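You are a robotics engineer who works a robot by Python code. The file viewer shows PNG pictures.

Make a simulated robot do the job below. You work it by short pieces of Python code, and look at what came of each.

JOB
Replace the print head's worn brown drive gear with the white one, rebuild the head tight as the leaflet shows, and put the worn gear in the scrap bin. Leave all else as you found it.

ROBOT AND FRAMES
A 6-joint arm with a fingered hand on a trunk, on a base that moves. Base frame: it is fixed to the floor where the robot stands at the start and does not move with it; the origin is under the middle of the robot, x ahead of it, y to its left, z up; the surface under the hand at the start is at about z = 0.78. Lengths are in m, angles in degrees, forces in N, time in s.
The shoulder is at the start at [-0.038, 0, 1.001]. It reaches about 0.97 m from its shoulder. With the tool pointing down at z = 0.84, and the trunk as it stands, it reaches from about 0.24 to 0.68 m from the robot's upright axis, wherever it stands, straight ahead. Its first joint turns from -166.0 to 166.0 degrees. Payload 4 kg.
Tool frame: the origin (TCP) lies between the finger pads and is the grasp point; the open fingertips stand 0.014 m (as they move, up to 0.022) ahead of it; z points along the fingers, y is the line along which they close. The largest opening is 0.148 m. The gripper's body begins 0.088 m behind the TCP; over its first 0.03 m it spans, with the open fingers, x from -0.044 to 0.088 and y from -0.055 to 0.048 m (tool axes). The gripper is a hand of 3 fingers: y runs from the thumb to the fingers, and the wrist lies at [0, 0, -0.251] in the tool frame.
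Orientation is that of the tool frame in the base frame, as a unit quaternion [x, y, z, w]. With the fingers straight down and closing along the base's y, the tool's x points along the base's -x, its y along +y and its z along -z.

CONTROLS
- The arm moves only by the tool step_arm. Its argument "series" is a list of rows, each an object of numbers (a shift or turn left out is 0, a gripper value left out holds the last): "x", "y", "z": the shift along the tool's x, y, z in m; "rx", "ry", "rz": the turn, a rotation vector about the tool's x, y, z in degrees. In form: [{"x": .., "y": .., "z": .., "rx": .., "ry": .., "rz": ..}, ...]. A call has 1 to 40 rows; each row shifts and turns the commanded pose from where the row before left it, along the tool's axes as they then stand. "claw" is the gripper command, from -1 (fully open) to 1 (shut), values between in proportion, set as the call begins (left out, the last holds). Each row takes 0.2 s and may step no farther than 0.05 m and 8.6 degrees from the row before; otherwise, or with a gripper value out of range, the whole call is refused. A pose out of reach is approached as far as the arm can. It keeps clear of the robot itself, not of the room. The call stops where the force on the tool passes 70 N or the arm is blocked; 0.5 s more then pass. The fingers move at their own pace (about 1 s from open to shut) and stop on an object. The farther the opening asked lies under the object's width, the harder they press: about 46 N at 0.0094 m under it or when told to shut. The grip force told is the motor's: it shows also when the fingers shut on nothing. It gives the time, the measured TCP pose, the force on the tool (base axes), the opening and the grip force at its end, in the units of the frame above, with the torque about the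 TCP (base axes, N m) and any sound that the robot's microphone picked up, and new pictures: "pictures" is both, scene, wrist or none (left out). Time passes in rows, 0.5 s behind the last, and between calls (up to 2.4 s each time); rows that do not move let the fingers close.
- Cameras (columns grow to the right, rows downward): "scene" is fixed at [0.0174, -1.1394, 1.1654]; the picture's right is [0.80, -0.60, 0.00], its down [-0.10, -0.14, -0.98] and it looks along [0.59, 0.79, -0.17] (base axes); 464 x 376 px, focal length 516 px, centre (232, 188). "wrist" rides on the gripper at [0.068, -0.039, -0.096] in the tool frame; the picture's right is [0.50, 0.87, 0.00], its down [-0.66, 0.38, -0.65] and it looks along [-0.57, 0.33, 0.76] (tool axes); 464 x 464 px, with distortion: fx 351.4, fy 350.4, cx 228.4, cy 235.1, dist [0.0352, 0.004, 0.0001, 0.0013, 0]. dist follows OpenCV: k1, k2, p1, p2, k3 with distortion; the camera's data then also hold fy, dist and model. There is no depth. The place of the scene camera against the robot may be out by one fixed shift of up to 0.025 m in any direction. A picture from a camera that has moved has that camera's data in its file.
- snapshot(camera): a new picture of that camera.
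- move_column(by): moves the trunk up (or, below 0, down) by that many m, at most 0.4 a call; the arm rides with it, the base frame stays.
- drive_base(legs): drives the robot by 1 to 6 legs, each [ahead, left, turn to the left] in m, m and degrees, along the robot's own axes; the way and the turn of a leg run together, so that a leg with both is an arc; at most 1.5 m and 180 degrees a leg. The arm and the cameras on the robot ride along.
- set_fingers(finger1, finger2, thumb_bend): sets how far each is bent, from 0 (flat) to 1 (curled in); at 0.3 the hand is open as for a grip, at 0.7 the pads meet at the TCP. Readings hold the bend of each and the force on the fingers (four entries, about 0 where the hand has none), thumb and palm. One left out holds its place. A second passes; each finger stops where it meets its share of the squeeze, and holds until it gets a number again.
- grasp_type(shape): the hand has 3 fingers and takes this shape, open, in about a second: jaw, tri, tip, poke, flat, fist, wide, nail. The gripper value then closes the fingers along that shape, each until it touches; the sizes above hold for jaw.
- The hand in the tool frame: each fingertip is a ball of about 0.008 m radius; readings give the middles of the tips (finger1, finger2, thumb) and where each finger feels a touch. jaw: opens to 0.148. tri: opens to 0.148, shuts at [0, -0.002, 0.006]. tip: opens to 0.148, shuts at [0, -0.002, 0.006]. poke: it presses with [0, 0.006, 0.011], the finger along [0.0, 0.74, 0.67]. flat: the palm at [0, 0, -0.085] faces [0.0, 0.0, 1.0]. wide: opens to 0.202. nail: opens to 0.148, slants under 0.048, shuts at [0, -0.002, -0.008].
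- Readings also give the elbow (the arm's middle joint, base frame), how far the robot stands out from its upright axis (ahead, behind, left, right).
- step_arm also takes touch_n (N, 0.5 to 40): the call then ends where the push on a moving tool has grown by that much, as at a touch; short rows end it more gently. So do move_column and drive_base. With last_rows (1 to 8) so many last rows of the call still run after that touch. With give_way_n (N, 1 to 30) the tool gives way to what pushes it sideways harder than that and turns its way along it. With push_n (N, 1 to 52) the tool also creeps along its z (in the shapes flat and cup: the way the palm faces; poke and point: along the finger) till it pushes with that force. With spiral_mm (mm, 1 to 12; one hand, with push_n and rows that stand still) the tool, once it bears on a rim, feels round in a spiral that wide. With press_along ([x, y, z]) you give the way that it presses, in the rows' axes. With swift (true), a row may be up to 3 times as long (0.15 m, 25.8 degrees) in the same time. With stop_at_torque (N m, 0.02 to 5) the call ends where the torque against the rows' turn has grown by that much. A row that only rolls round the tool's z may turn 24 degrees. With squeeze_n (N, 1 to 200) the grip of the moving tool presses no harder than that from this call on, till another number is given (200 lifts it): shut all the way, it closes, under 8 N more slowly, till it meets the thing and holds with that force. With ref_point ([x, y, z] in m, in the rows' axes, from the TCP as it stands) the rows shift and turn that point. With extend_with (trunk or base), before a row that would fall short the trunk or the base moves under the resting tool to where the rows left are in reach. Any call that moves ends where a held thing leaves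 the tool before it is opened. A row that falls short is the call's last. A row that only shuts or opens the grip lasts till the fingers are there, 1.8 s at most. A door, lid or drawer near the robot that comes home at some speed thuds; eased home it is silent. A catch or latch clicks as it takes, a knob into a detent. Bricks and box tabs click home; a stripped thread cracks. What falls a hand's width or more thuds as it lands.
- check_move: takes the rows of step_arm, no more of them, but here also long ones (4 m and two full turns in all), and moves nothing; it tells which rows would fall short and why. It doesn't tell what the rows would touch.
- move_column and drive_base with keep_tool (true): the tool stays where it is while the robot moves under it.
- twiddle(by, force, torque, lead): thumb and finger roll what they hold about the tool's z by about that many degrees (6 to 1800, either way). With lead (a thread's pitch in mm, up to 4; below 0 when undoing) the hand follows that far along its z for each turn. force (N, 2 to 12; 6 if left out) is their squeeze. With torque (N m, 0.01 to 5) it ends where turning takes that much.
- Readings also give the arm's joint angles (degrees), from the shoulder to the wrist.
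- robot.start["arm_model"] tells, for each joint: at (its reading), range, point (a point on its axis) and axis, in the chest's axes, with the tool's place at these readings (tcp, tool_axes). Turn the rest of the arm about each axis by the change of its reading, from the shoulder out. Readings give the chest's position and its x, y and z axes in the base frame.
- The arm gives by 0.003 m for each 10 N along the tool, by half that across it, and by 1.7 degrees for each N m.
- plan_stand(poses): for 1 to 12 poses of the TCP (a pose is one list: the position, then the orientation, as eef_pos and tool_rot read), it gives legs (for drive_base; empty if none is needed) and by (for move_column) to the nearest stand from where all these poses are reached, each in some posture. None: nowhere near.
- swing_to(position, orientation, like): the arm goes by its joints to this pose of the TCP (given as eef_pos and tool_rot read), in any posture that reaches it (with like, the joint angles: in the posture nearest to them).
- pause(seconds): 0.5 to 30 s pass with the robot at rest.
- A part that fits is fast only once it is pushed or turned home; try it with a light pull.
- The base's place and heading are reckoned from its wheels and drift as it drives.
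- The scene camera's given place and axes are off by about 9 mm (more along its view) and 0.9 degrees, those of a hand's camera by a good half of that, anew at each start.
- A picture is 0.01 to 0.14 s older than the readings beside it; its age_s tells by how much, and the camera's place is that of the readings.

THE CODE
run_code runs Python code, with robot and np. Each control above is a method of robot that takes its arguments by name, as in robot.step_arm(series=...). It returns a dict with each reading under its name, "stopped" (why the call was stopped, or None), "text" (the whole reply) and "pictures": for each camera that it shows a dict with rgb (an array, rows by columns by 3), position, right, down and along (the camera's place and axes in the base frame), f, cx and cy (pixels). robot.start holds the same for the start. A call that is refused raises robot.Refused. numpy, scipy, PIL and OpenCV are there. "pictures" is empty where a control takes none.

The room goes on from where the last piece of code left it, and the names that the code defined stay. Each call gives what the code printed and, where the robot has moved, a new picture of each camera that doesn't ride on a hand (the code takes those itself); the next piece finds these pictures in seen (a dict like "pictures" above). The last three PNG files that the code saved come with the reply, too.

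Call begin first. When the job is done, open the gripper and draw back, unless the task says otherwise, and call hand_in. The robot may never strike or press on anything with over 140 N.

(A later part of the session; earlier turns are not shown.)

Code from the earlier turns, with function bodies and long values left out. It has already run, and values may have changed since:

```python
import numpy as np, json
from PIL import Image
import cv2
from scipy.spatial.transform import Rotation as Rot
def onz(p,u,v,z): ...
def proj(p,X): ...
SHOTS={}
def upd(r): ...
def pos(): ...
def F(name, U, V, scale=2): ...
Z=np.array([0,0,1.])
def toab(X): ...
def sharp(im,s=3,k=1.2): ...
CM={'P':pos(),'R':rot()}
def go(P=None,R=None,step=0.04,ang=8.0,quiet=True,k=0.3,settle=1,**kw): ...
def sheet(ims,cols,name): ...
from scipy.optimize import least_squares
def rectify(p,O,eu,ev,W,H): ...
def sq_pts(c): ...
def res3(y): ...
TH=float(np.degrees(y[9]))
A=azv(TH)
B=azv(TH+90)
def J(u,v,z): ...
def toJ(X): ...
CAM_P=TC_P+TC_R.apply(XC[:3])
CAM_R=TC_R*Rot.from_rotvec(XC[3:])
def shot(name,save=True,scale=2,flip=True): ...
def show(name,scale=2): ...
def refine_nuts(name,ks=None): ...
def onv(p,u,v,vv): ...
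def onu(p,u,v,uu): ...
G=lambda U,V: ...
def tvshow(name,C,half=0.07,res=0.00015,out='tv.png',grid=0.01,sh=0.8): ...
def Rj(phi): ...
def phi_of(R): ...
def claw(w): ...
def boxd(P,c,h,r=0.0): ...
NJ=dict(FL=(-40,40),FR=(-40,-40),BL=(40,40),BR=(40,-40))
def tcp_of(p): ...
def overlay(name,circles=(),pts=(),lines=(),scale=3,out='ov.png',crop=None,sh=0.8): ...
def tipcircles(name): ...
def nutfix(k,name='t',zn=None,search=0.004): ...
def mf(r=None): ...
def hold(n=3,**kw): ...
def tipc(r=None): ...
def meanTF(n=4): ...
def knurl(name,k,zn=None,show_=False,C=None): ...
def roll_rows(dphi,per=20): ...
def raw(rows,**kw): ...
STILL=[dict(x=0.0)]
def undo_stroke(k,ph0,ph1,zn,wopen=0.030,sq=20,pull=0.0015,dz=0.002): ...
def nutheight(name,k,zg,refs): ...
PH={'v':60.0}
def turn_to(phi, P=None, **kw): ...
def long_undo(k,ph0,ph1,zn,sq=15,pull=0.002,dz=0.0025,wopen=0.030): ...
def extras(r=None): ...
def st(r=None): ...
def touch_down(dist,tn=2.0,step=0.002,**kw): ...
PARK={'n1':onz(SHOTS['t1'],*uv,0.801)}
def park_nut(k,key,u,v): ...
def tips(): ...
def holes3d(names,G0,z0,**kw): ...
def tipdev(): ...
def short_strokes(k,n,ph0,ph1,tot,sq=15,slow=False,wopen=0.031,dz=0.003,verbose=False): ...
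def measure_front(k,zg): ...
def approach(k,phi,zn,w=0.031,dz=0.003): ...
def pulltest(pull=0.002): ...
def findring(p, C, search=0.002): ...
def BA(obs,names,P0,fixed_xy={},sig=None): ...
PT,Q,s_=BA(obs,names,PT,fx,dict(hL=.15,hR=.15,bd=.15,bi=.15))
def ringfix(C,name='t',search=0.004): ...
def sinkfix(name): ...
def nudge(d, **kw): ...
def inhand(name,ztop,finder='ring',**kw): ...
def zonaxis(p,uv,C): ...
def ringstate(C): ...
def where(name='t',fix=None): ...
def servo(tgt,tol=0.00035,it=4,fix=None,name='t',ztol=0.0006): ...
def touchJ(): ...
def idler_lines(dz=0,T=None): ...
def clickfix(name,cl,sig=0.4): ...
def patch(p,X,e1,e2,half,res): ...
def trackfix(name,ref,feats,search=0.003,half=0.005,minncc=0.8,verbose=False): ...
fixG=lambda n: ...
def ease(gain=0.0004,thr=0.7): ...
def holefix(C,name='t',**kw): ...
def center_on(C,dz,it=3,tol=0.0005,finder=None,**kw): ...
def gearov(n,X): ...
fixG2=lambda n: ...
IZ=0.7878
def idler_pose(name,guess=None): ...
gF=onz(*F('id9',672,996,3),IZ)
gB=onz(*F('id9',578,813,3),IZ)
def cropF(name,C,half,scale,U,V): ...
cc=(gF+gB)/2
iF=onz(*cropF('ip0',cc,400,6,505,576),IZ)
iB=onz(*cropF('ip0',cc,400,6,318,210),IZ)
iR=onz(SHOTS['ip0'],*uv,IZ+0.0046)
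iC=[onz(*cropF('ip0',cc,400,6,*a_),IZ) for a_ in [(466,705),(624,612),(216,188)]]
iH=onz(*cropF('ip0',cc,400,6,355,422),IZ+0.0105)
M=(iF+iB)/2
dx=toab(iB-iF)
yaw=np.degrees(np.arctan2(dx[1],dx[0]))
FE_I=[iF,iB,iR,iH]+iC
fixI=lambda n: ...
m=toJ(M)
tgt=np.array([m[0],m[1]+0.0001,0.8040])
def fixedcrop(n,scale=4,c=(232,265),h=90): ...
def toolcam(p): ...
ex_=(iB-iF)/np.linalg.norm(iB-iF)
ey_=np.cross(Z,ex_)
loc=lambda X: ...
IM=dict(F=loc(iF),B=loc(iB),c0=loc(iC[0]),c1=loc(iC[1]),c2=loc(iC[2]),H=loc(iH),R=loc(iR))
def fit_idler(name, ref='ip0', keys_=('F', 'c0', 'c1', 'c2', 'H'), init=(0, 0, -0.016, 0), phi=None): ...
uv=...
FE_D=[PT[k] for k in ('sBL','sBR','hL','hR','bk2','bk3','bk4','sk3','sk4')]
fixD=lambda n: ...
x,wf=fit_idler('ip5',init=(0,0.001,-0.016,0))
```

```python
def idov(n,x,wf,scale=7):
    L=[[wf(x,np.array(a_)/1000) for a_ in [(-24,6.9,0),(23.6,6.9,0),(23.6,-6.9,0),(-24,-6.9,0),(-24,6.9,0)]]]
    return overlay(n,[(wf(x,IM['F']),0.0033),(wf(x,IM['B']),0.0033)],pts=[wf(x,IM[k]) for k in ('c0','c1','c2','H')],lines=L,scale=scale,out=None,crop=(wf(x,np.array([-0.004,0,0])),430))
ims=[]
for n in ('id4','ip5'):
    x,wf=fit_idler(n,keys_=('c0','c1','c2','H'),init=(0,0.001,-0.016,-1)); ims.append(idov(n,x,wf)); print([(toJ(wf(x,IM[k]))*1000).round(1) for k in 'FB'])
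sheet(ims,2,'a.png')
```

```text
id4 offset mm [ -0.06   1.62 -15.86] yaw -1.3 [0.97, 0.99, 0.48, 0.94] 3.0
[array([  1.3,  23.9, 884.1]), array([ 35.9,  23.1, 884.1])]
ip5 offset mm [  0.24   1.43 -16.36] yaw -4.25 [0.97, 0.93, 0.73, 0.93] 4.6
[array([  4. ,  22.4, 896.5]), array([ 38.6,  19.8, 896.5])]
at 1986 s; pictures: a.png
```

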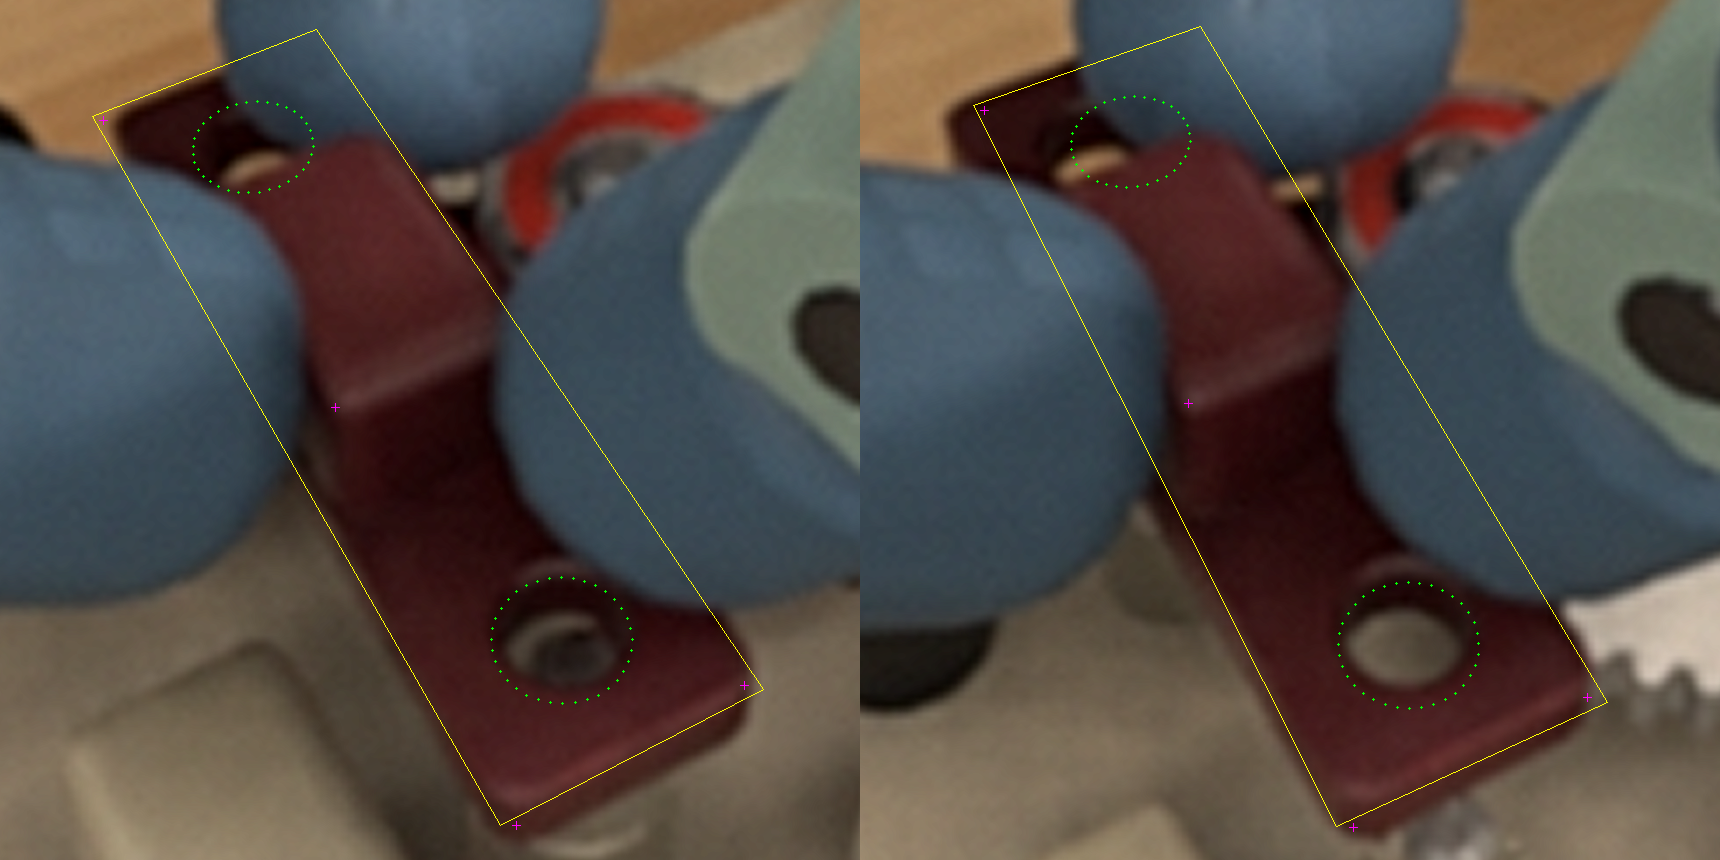

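```python
go(J(0.0185,0.020,0.906),Rj(-28),step=0.004,k=0,settle=2); PH['v']=-28
servo([0.0185,0.0200,0.904],tol=0.0003,it=4,fix=fixD,name='ip6'); 
ims=[fixedcrop('id5',5,(228,280),70),fixedcrop('ip6',5,(228,280),70)]
r=touch_down(0.006,tn=1.4,step=0.001); hold(3); st(); print(where('ip7',fixD)); ims+=[fixedcrop('id4',5,(228,280),70),fixedcrop('ip7',5,(228,280),70)]
sheet(ims,2,'a.png')
```

```text
servo [ 18.3   19.75 904.1 ] 9 iters 4
touch_down: no touch t 1990.6 J [ 17.8  21.3 898.1] F [-0.  -0.1 -0.4] T [0.0, 0.03, 0.03] open 0.0131 gf 6.1 ff [6.0, 4.7, 0.0, 0.1, 4.6, 0.0] j7 -21.7 
t 1991.3 J [ 17.9  21.4 898.3] F [ 0.4  0.2 -0. ] T [0.01, 0.0, -0.01] open 0.0131 gf 5.9 ff [6.0, 4.7, 0.0, 0.1, 4.6, 0.1] j7 -21.7 
(array([0.0183, 0.0198, 0.8987]), 8)
at 1991 s; pictures: scene, a.png
```

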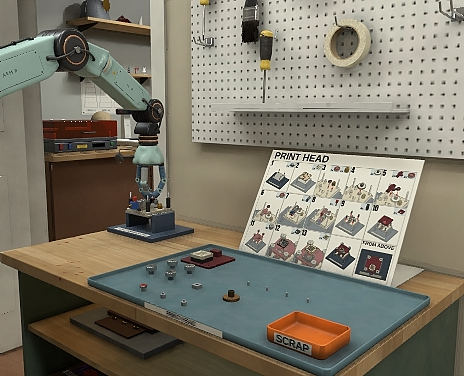

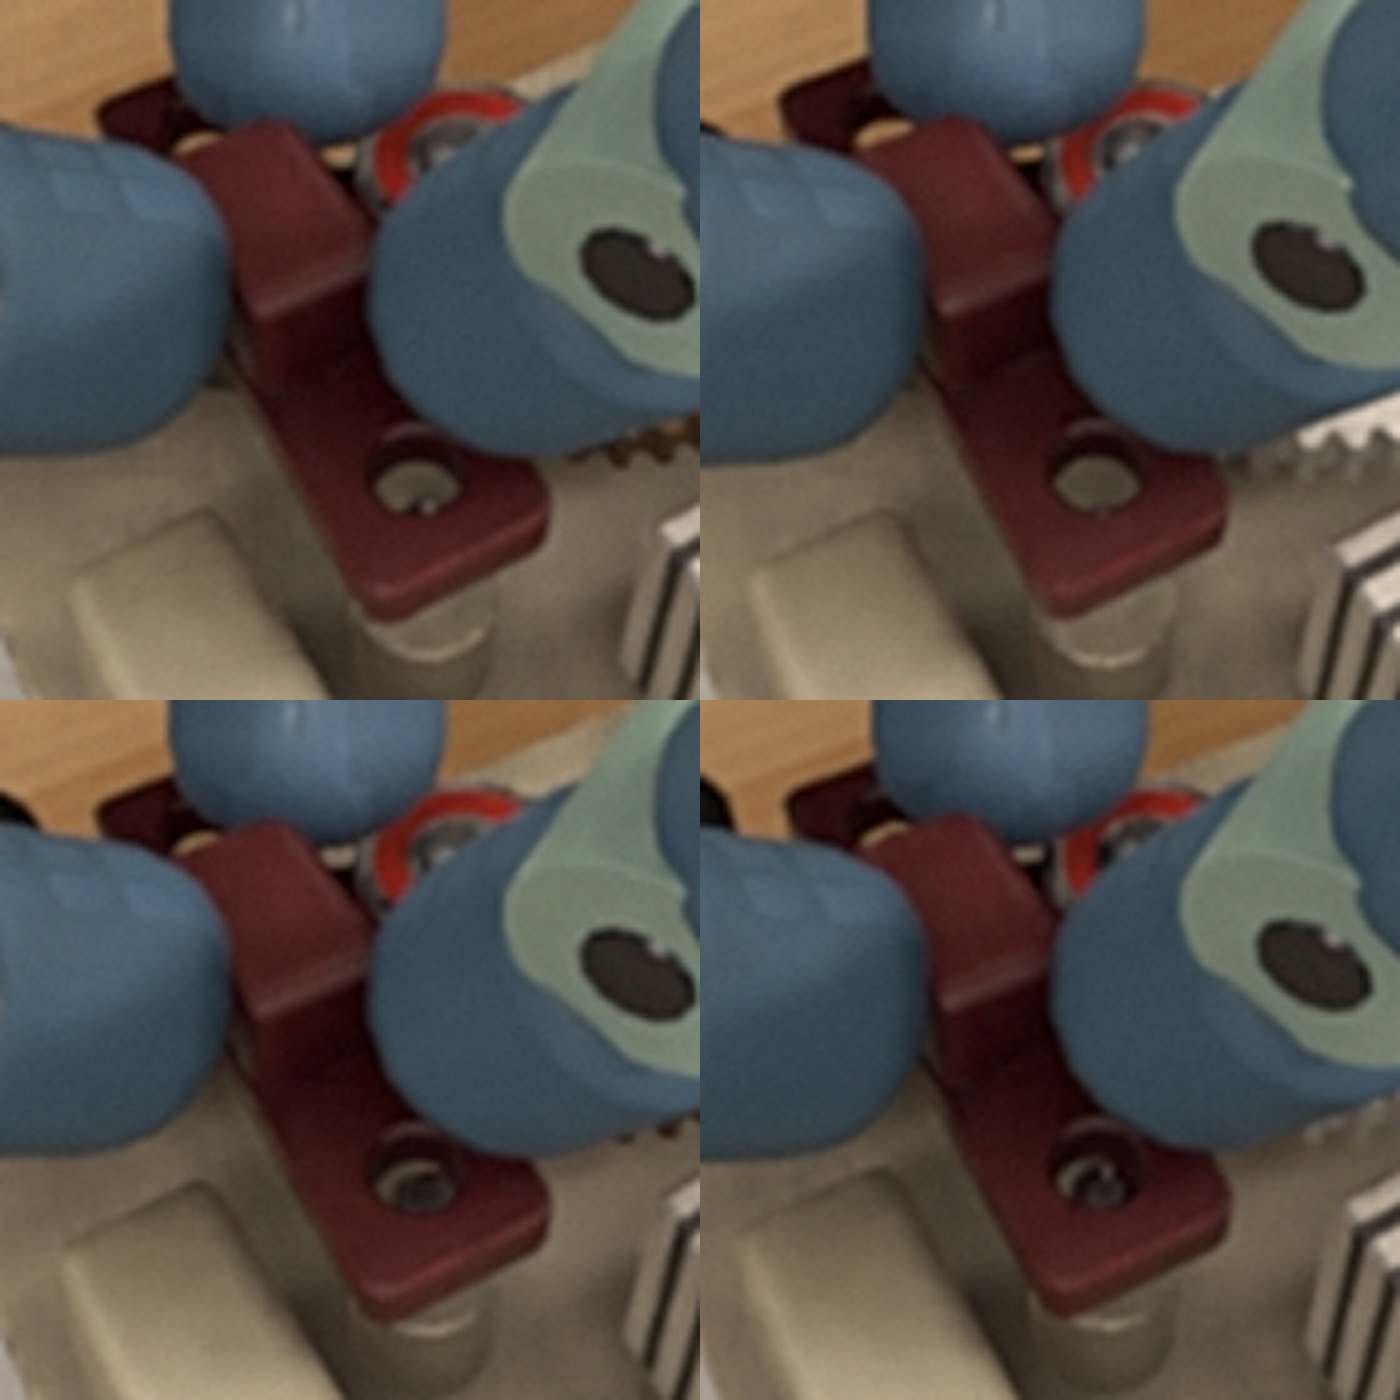

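```python
ims=[]
for i in range(4):
    r=touch_down(0.0025,tn=1.5,step=0.001); hold(3); w,n=where('ip8',fixD); print('   ',mf().round(1),(w*1000).round(1),n,extras()); ims.append(fixedcrop('ip8',5,(228,280),70))
    if r['stopped'] or mf()[2]>1.0: break
    ease()
sheet(ims,2,'a.png')
```

```text
touch_down: no touch t 1992.2 J [ 17.2  21.  896.2] F [-0.6  0.2  0.3] T [0.0, -0.01, 0.0] open 0.0132 gf 6.4 ff [6.1, 4.7, 0.0, 0.0, 5.0, 0.0] j7 -21.7 
    [ 0.1  0.  -0.1] [ 18.3  19.6 895.9] 7 {}
touch_down: no touch t 1993.9 J [ 17.   20.8 892.9] F [0.7 0.1 0.3] T [0.01, 0.04, 0.02] open 0.0132 gf 5.6 ff [5.9, 4.7, 0.1, 0.0, 4.7, 0.0] j7 -21.7 
    [ 0.3  0.2 -0.1] [ 18.3  19.6 893.6] 7 {}
touch_down: no touch t 1995.6 J [ 17.   21.3 890.9] F [-0.2 -0.3 -0.4] T [0.01, 0.03, 0.0] open 0.0139 gf 6.0 ff [5.9, 4.9, 0.0, 0.0, 4.2, 0.1] j7 -21.7 
    [-0.  -0.   0.1] [ 18.5  19.5 890.7] 7 {}
touch_down: stopped in row 3: the force on the tool changed by t 1997.6 J [ 18.1  21.4 889.6] F [-0.3  0.1 -0.7] T [0.04, 0.05, 0.0] open 0.0139 gf 5.7 ff [6.9, 5.0, 0.0, 0.0, 5.2, 0.1] j7 -21.8 
    [-0.1 -0.5  0.4] [ 18.6  19.3 889.9] 7 {}
at 1998 s; pictures: scene, a.png
```

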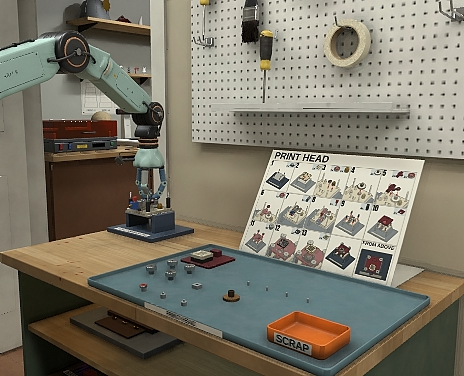

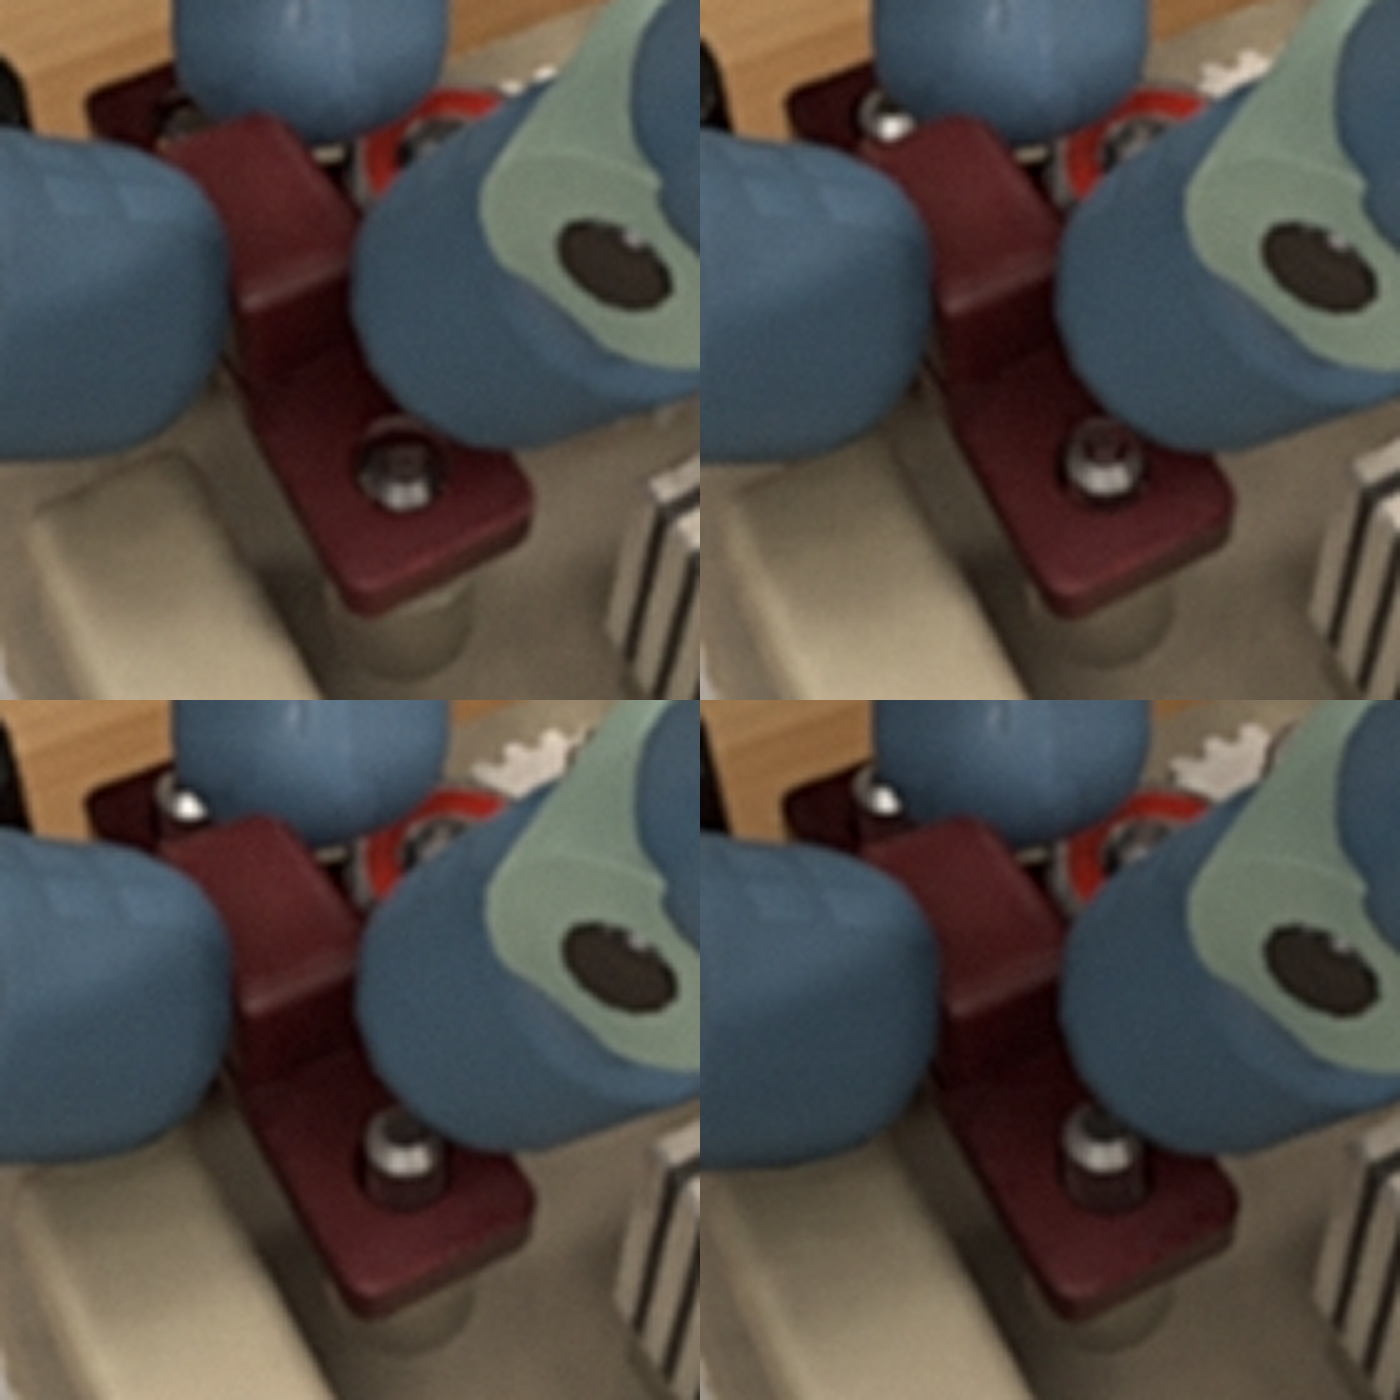

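```python
raw(STILL*4,claw=claw(0.026),squeeze_n=6); st()
raw([dict(z=-0.002)]*4+STILL*2); st()
go(J(0.019,0.02,0.93),step=0.008); go(J(0.01,0.01,0.935),Rj(-30),claw=-1,settle=3); shot('ip9',save=False)
print(trackfix('ip9','id0',[PT[k] for k in ('sBL','sBR','sFR','hL','hR','bk2','bk3','bk4')],verbose=True))
uv,s_=findring(SHOTS['ip9'],PT['bi']); print(toJ(onz(SHOTS['ip9'],*uv,PT['bi'][2]))*1000)
L,C=idler_lines(0)
sheet([overlay(n,C,lines=L,scale=6,out=None,crop=(J(0.019,0.004,0.875),450)) for n in ('id0','ip9')],2,'a.png')
```

```text
t 1999.9 J [ 18.   21.1 889.7] F [ 0.2 -0.5  1.4] T [0.06, 0.05, 0.03] open 0.0291 gf 0.1 ff [2.8, 0.0, 0.0, 0.0, 0.5, 0.0] j7 -21.8 
t 2001.6 J [ 18.5  21.8 896.3] F [ 0.1  0.2 -0.1] T [-0.01, 0.02, 0.01] open 0.0275 gf 0.0 ff [0.0, 0.0, 0.1, 0.1, 0.1, 0.0] j7 -21.7 
[0.99, 0.99, 0.88, 1.0, 0.99, 1.0, 0.99, 0.99] [[-0.1, -0.4], [-0.3, -0.3], [-0.9, -0.6], [0.4, 1.0], [0.3, 0.8], [0.2, -0.2], [-0.1, -0.1], [0.1, 0.1]]
8
[ 19.2214   8.0027 878.5823]
at 2004 s; pictures: scene, a.png
```

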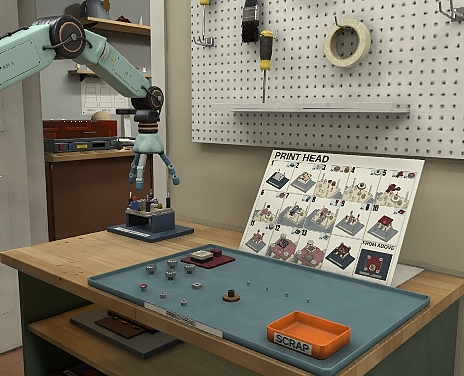

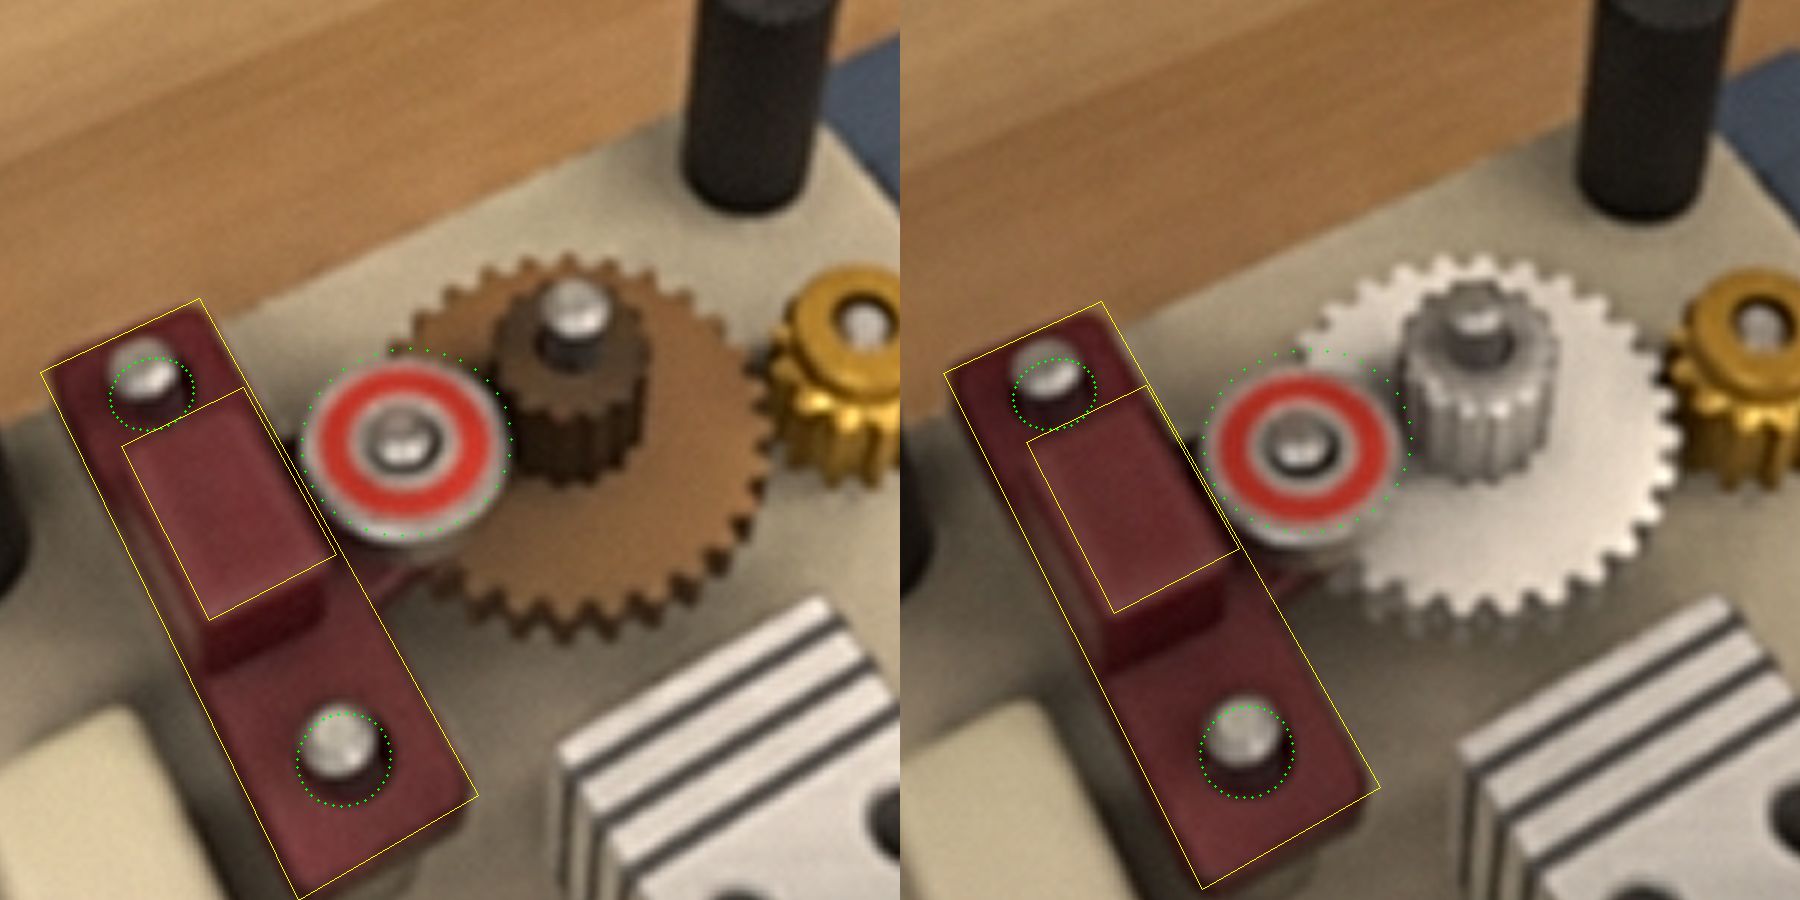

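```python
print({k:(toJ(v)*1000).round(1) for k,v in PARK.items()})
print(PH, list(SHOTS.keys()))
```

```text
{'n1': array([-198.5, -322.4,  801. ]), 'gear': array([-338.6, -593.3,  801.6]), 'ped3': array([-343.5, -512.8,  795.1]), 'ped2': array([-343.7, -453.3,  794.9]), 'sq': array([-258.9, -462.8,  792.2]), 'p1': array([-174.7, -532.3,  792. ]), 'n2': array([-200. , -380.8,  801. ]), 'n3': array([-260. , -317.9,  801. ]), 'n4': array([-258.6, -381.9,  801. ]), 'brg': array([-344.1, -393.4,  796. ]), 'idlerTCP': array([-125.2, -453.1,  804. ]), 'old': array([-258.5, -560.9,  800.5])}
{'v': -28} ['leaf0', 'tray0', 'base0', 'base1', 'base2', 'leaf1', 'leaf2', 'pan14', 'pan13', 'pan12', 'pan11', 'pan10', 'pan20', 'pan21', 'pan22', 'pan23', 'pan24', 'j0', 'j1', 'rep0', 'rep1', 'rep2', 'rep3', 'rep4', 'rep5', 'rep6', 'rep7', 'rep', 't', 'wall0', 'wall1', 'cal0', 'cal1', 'cal2', 'cal3', 'cal4', 'cal5', 'cal6', 'cal7', 'cal8', 'cal9', 'cal10', 'cal11', 'cal12', 'cal13', 'cal14', 'cal15', 'cal16', 'cal17', 'cal18', 'cal19', 'cal20', 'cal21', 'cal22', 'cal23', 'cal24', 'cal25', 'cal26', 'cal27', 'cal28', 'cal29', 'cal30', 'cal31', 'cal32', 'cal33', 'cal34', 'cal35', 'sideR', 'h0', 'h1', 'u', 'm', 't1', 'tr1', 'tr2', 'tr3', 'lab', 'h2', 'm0', 'm1', 'm2', 'm3', 'cv0', 'cv1', 'cv2', 'cv3', 'cv4', 'cv5', 'cv6', 'cv7', 'cvp', 'o0', 'o1', 'o2', 'o3', 'top', 'low1', 'id0', 'id1', 'id2', 'id3', 'id4', 'id5', 'id6', 'id7', 'id8', 'id9', 'g0', 'g1', 'g2', 'g3', 'g4', 'g5', 'g6', 'wg0', 'wg1', 'wg2', 'wg3', 'wg4', 'wg5', 'wg6', 'wg7', 'wg8', 'ip0', 'ip1', 'ip2', 'ip3', 'ip4', 'ip5', 'ip6', 'ip7', 'ip8', 'ip9']
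at 2004 s; pictures: none, as the robot has not moved
```

```python
print(NJ,{k:(toJ(v)*1000).round(2) for k,v in PT.items()})
```

```text
{'FL': (-40, 40), 'FR': (-40, -40), 'BL': (40, 40), 'BR': (40, -40)} {'sBL': array([ 40.  ,  40.  , 903.58]), 'sBR': array([ 40.01, -40.  , 903.91]), 'sFL': array([-40.  ,  39.99, 903.9 ]), 'sFR': array([-40.01, -40.  , 903.99]), 'hL': array([-24.18,   6.75, 885.17]), 'hR': array([-24.19,  -6.24, 885.19]), 'bd': array([ 19.95,  -7.52, 885.29]), 'bi': array([ 19.77,   7.35, 878.58]), 'pin': array([ 12.9 , -31.8 , 873.37]), 'pB': array([ 36.12,  21.85, 878.12]), 'pF': array([  2.05,  22.03, 878.53]), 'shaft': array([ 19.86,  -7.59, 885.17]), 'bk1': array([ 13.17,  34.32, 874.3 ]), 'bk2': array([-13.39,  34.12, 874.3 ]), 'bk3': array([ 13.23,  45.49, 874.3 ]), 'bk4': array([-13.29,  44.84, 874.3 ]), 'sk1': array([-45.6 ,  10.73, 885.2 ]), 'sk2': array([ -8.12,  11.53, 885.2 ]), 'sk3': array([-45.35, -10.19, 885.2 ]), 'sk4': array([-45.53,  10.86, 885.2 ])}
at 2004 s; pictures: none, as the robot has not moved
```

```python
shot('b0',scale=2)
go(J(0.01,0.01,0.965))
turn_to(-90,J(0.0,0.0,0.965))
go(J(-0.08,-0.18,0.965),settle=0); go(J(-0.344,-0.3935,0.90),settle=0)
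go(J(-0.344,-0.3935,0.835),step=0.02,claw=claw(0.023)); st()
shot('b1',scale=2)
print(ringfix(J(-0.344,-0.3935,0.7958)))
```

```text
t 2011.9 J [-346.  -392.1  834.5] F [ 0.2 -0.2 -0.8] T [-0.02, 0.01, 0.01] open 0.0744 gf 0.1 ff [0.0, 0.1, 0.1, 0.0, 0.1, 0.0] j7 -30.1 
(array([-0.001 ,  0.0009,  0.0397]), array([ 0.4982, -0.2357,  0.7958]), np.float32(0.6085652))
at 2013 s; pictures: scene, b0.png, b1.png
```

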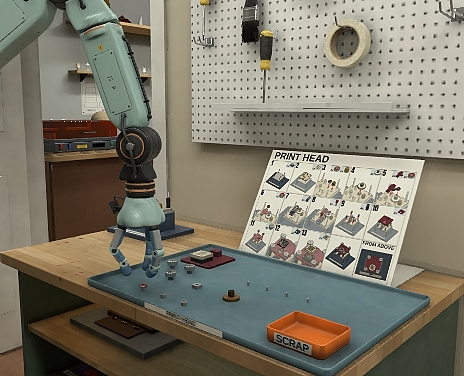

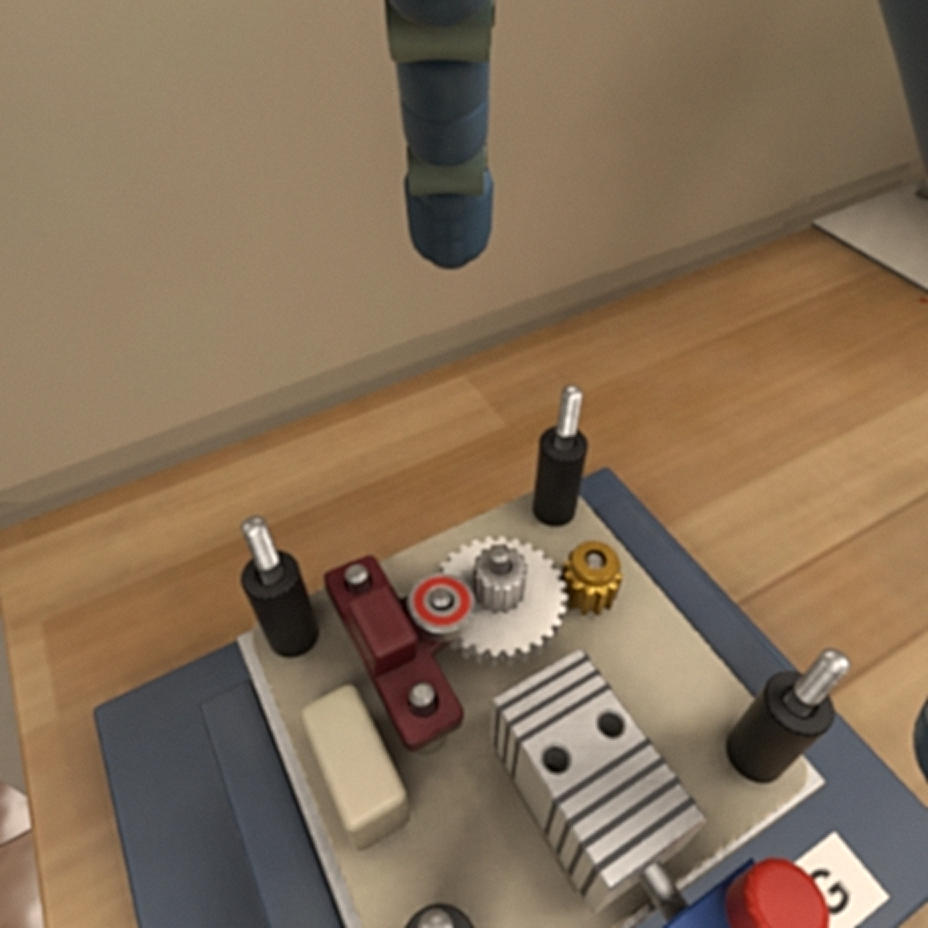

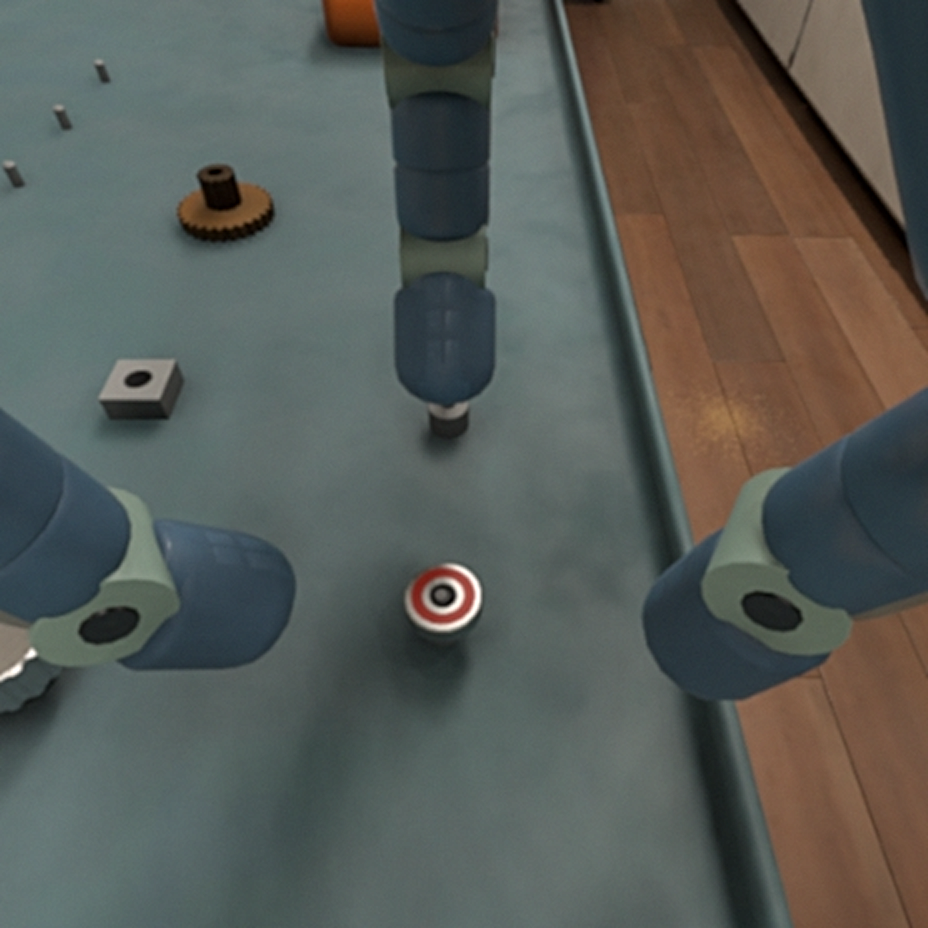

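```python
raw(STILL*2)
C=J(-0.344,-0.3935,0.7958)
go(J(-0.344,-0.3935,0.815),step=0.01); 
e,X,s_=ringfix(C,'b2'); print(e*1000,toJ(X)*1000,s_); st()
Cb=X.copy()
center_on(Cb,0.016,finder=lambda C:ringfix(C)[0])
shot('b2',scale=2)
```

```text
[-0.4248 -0.707  19.9925] [-344.35 -391.75  795.8 ] 0.51082534
t 2014.0 J [-345.2 -391.6  816.2] F [ 0.2  0.1 -0.8] T [0.0, 0.0, 0.0] open 0.0221 gf 0.1 ff [0.1, 0.1, 0.0, 0.0, 0.0, 0.0] j7 -31.8 
centered [0.25 0.37 0.25] 2
at 2015 s; pictures: scene, b2.png
```

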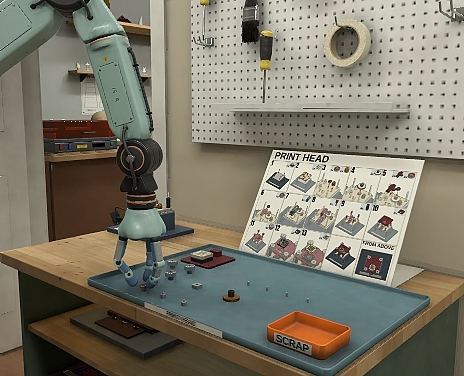

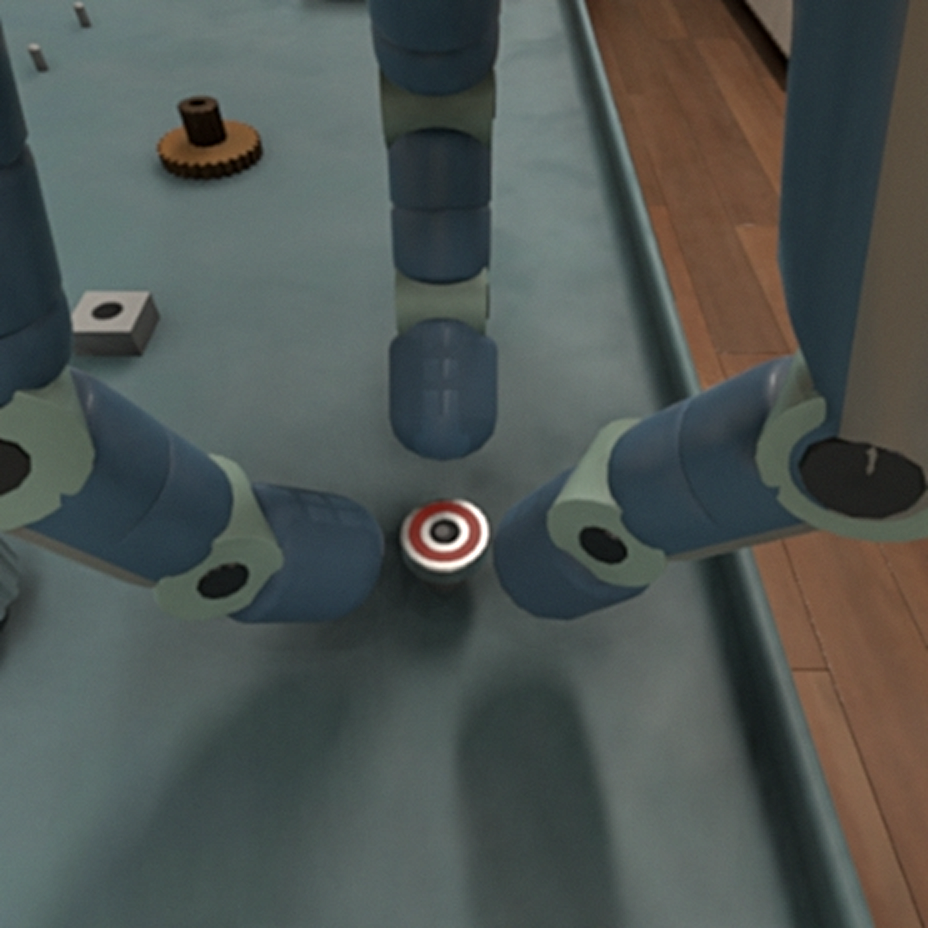

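```python
z0=toJ(pos())[2]; print(toJ(CM['P'])*1000, z0)
r=touch_down(CM['P'][2]-0.7995,tn=2.0,step=0.002); raw(STILL*2)
e,X,s_=ringfix(Cb,'b3'); print(e*1000,toJ(X)*1000,s_); st(); tips()
show('b3',2)
```

```text
[-344.2833 -393.9428  811.9501] 0.8123
touch_down: stopped in row 7: the force on the tool changed by t 2017.5 J [-344.1 -393.   799.4] F [-0.7 -0.1 -0.4] T [0.03, -0.03, 0.04] open 0.0221 gf 0.0 ff [0.0, 0.2, 0.1, 0.0, 0.0, 0.1] j7 -33.7 
[-0.3512 -0.8587  3.2687] [-343.9 -392.3  795.8] 0.5820328
t 2017.9 J [-344.  -393.   799.4] F [0.3 0.  0.2] T [0.02, 0.01, 0.0] open 0.0221 gf 0.1 ff [0.0, 0.1, 0.0, 0.1, 0.1, 0.0] j7 -33.7 
tips r [18.7 19.7 19.4] ang [ 32. 150. -90.] z [6.7 5.6 5.9] ff [0.0, 0.1, 0.0, 0.1, 0.1, 0.0] bend [0.64, 0.64, 0.64]
at 2018 s; pictures: scene, b3.png
```

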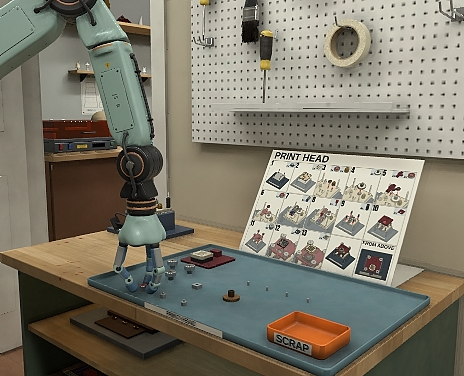

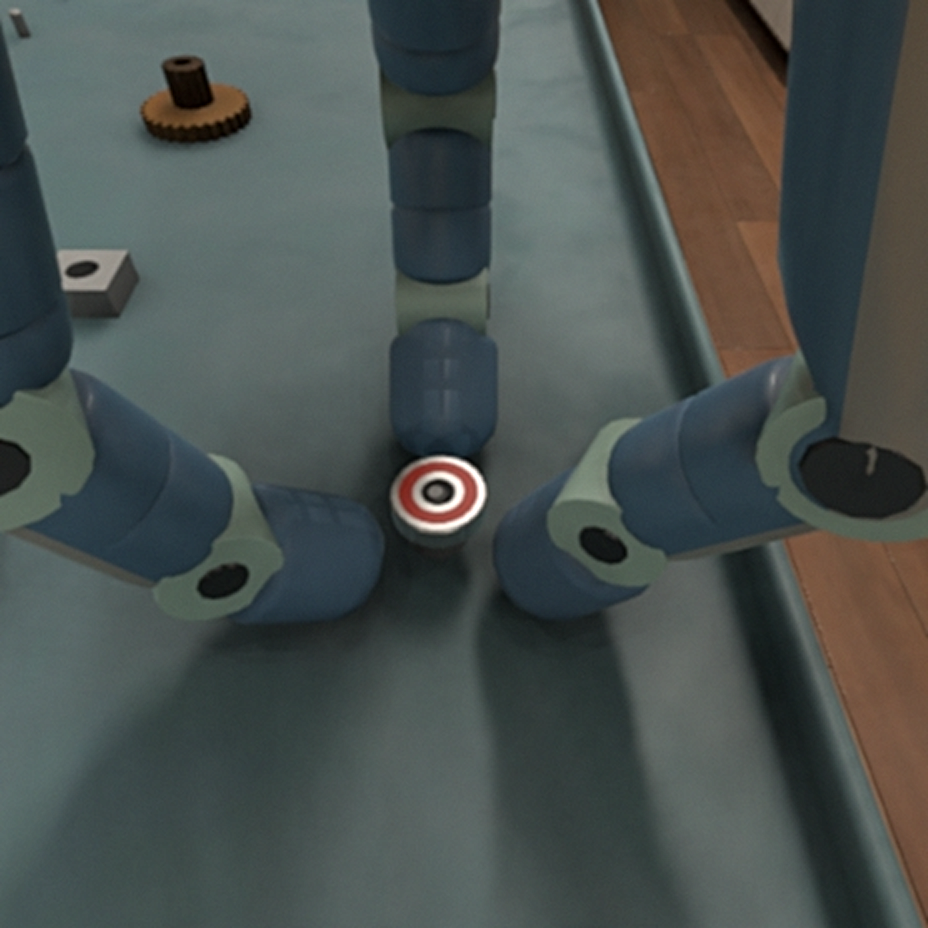

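```python
nudge([0.0002,0.0005,0.0]); e,X,s_=ringfix(Cb,'b3'); print(e*1000); st()
raw(STILL*8,claw=1,squeeze_n=7); st(); tips()
shot('b4',save=False); print([np.round(a*1000,2) if i<2 else a for i,a in enumerate(inhand('b4',0.0035))])
r=raw([dict(z=-0.002)]*6+STILL*2,touch_n=4); st(); tips()
shot('b5',scale=2); print([np.round(a*1000,2) if i<2 else a for i,a in enumerate(inhand('b5',0.0035))])
Image.fromarray(np.hstack([fixedcrop('b4'),fixedcrop('b5')])).save('cmp.png')
```

```text
[ 0.4103 -0.3161  3.0583]
t 2018.6 J [-343.5 -394.   799.1] F [ 0.  -0.2  0.4] T [0.0, 0.01, 0.0] open 0.0221 gf 0.0 ff [0.1, 0.2, 0.1, 0.0, 0.0, 0.0] j7 -33.5 
t 2021.0 J [-343.5 -394.   799.1] F [ 0.2 -0.1  0.2] T [0.0, -0.03, -0.02] open 0.0115 gf 6.9 ff [6.1, 6.0, 0.0, 0.0, 6.8, 0.1] j7 -33.5 
tips r [13.  13.  13.6] ang [ 31. 148. -91.] z [5.6 4.8 6.2] ff [6.1, 6.0, 0.0, 0.0, 6.8, 0.1] bend [0.68, 0.68, 0.67]
[array([ 498.82, -236.66,  795.3 ]), array([-0.7 , -0.12,  3.5 ]), np.float32(0.48593044)]
t 2022.8 J [-342.5 -392.8  811.7] F [-0.1 -0.1  0. ] T [0.0, 0.01, 0.01] open 0.0115 gf 6.8 ff [5.8, 5.3, 0.0, 0.1, 7.4, 0.1] j7 -32.1 
tips r [12.8 13.1 13.6] ang [ 29. 149. -91.] z [6.2 4.6 6.2] ff [5.8, 5.3, 0.0, 0.1, 7.4, 0.1] bend [0.67, 0.68, 0.67]
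[array([ 499.  , -235.39,  807.62]), array([-0.44, -0.27,  3.5 ]), np.float32(0.51101655)]
at 2023 s; pictures: scene, b5.png, cmp.png
```

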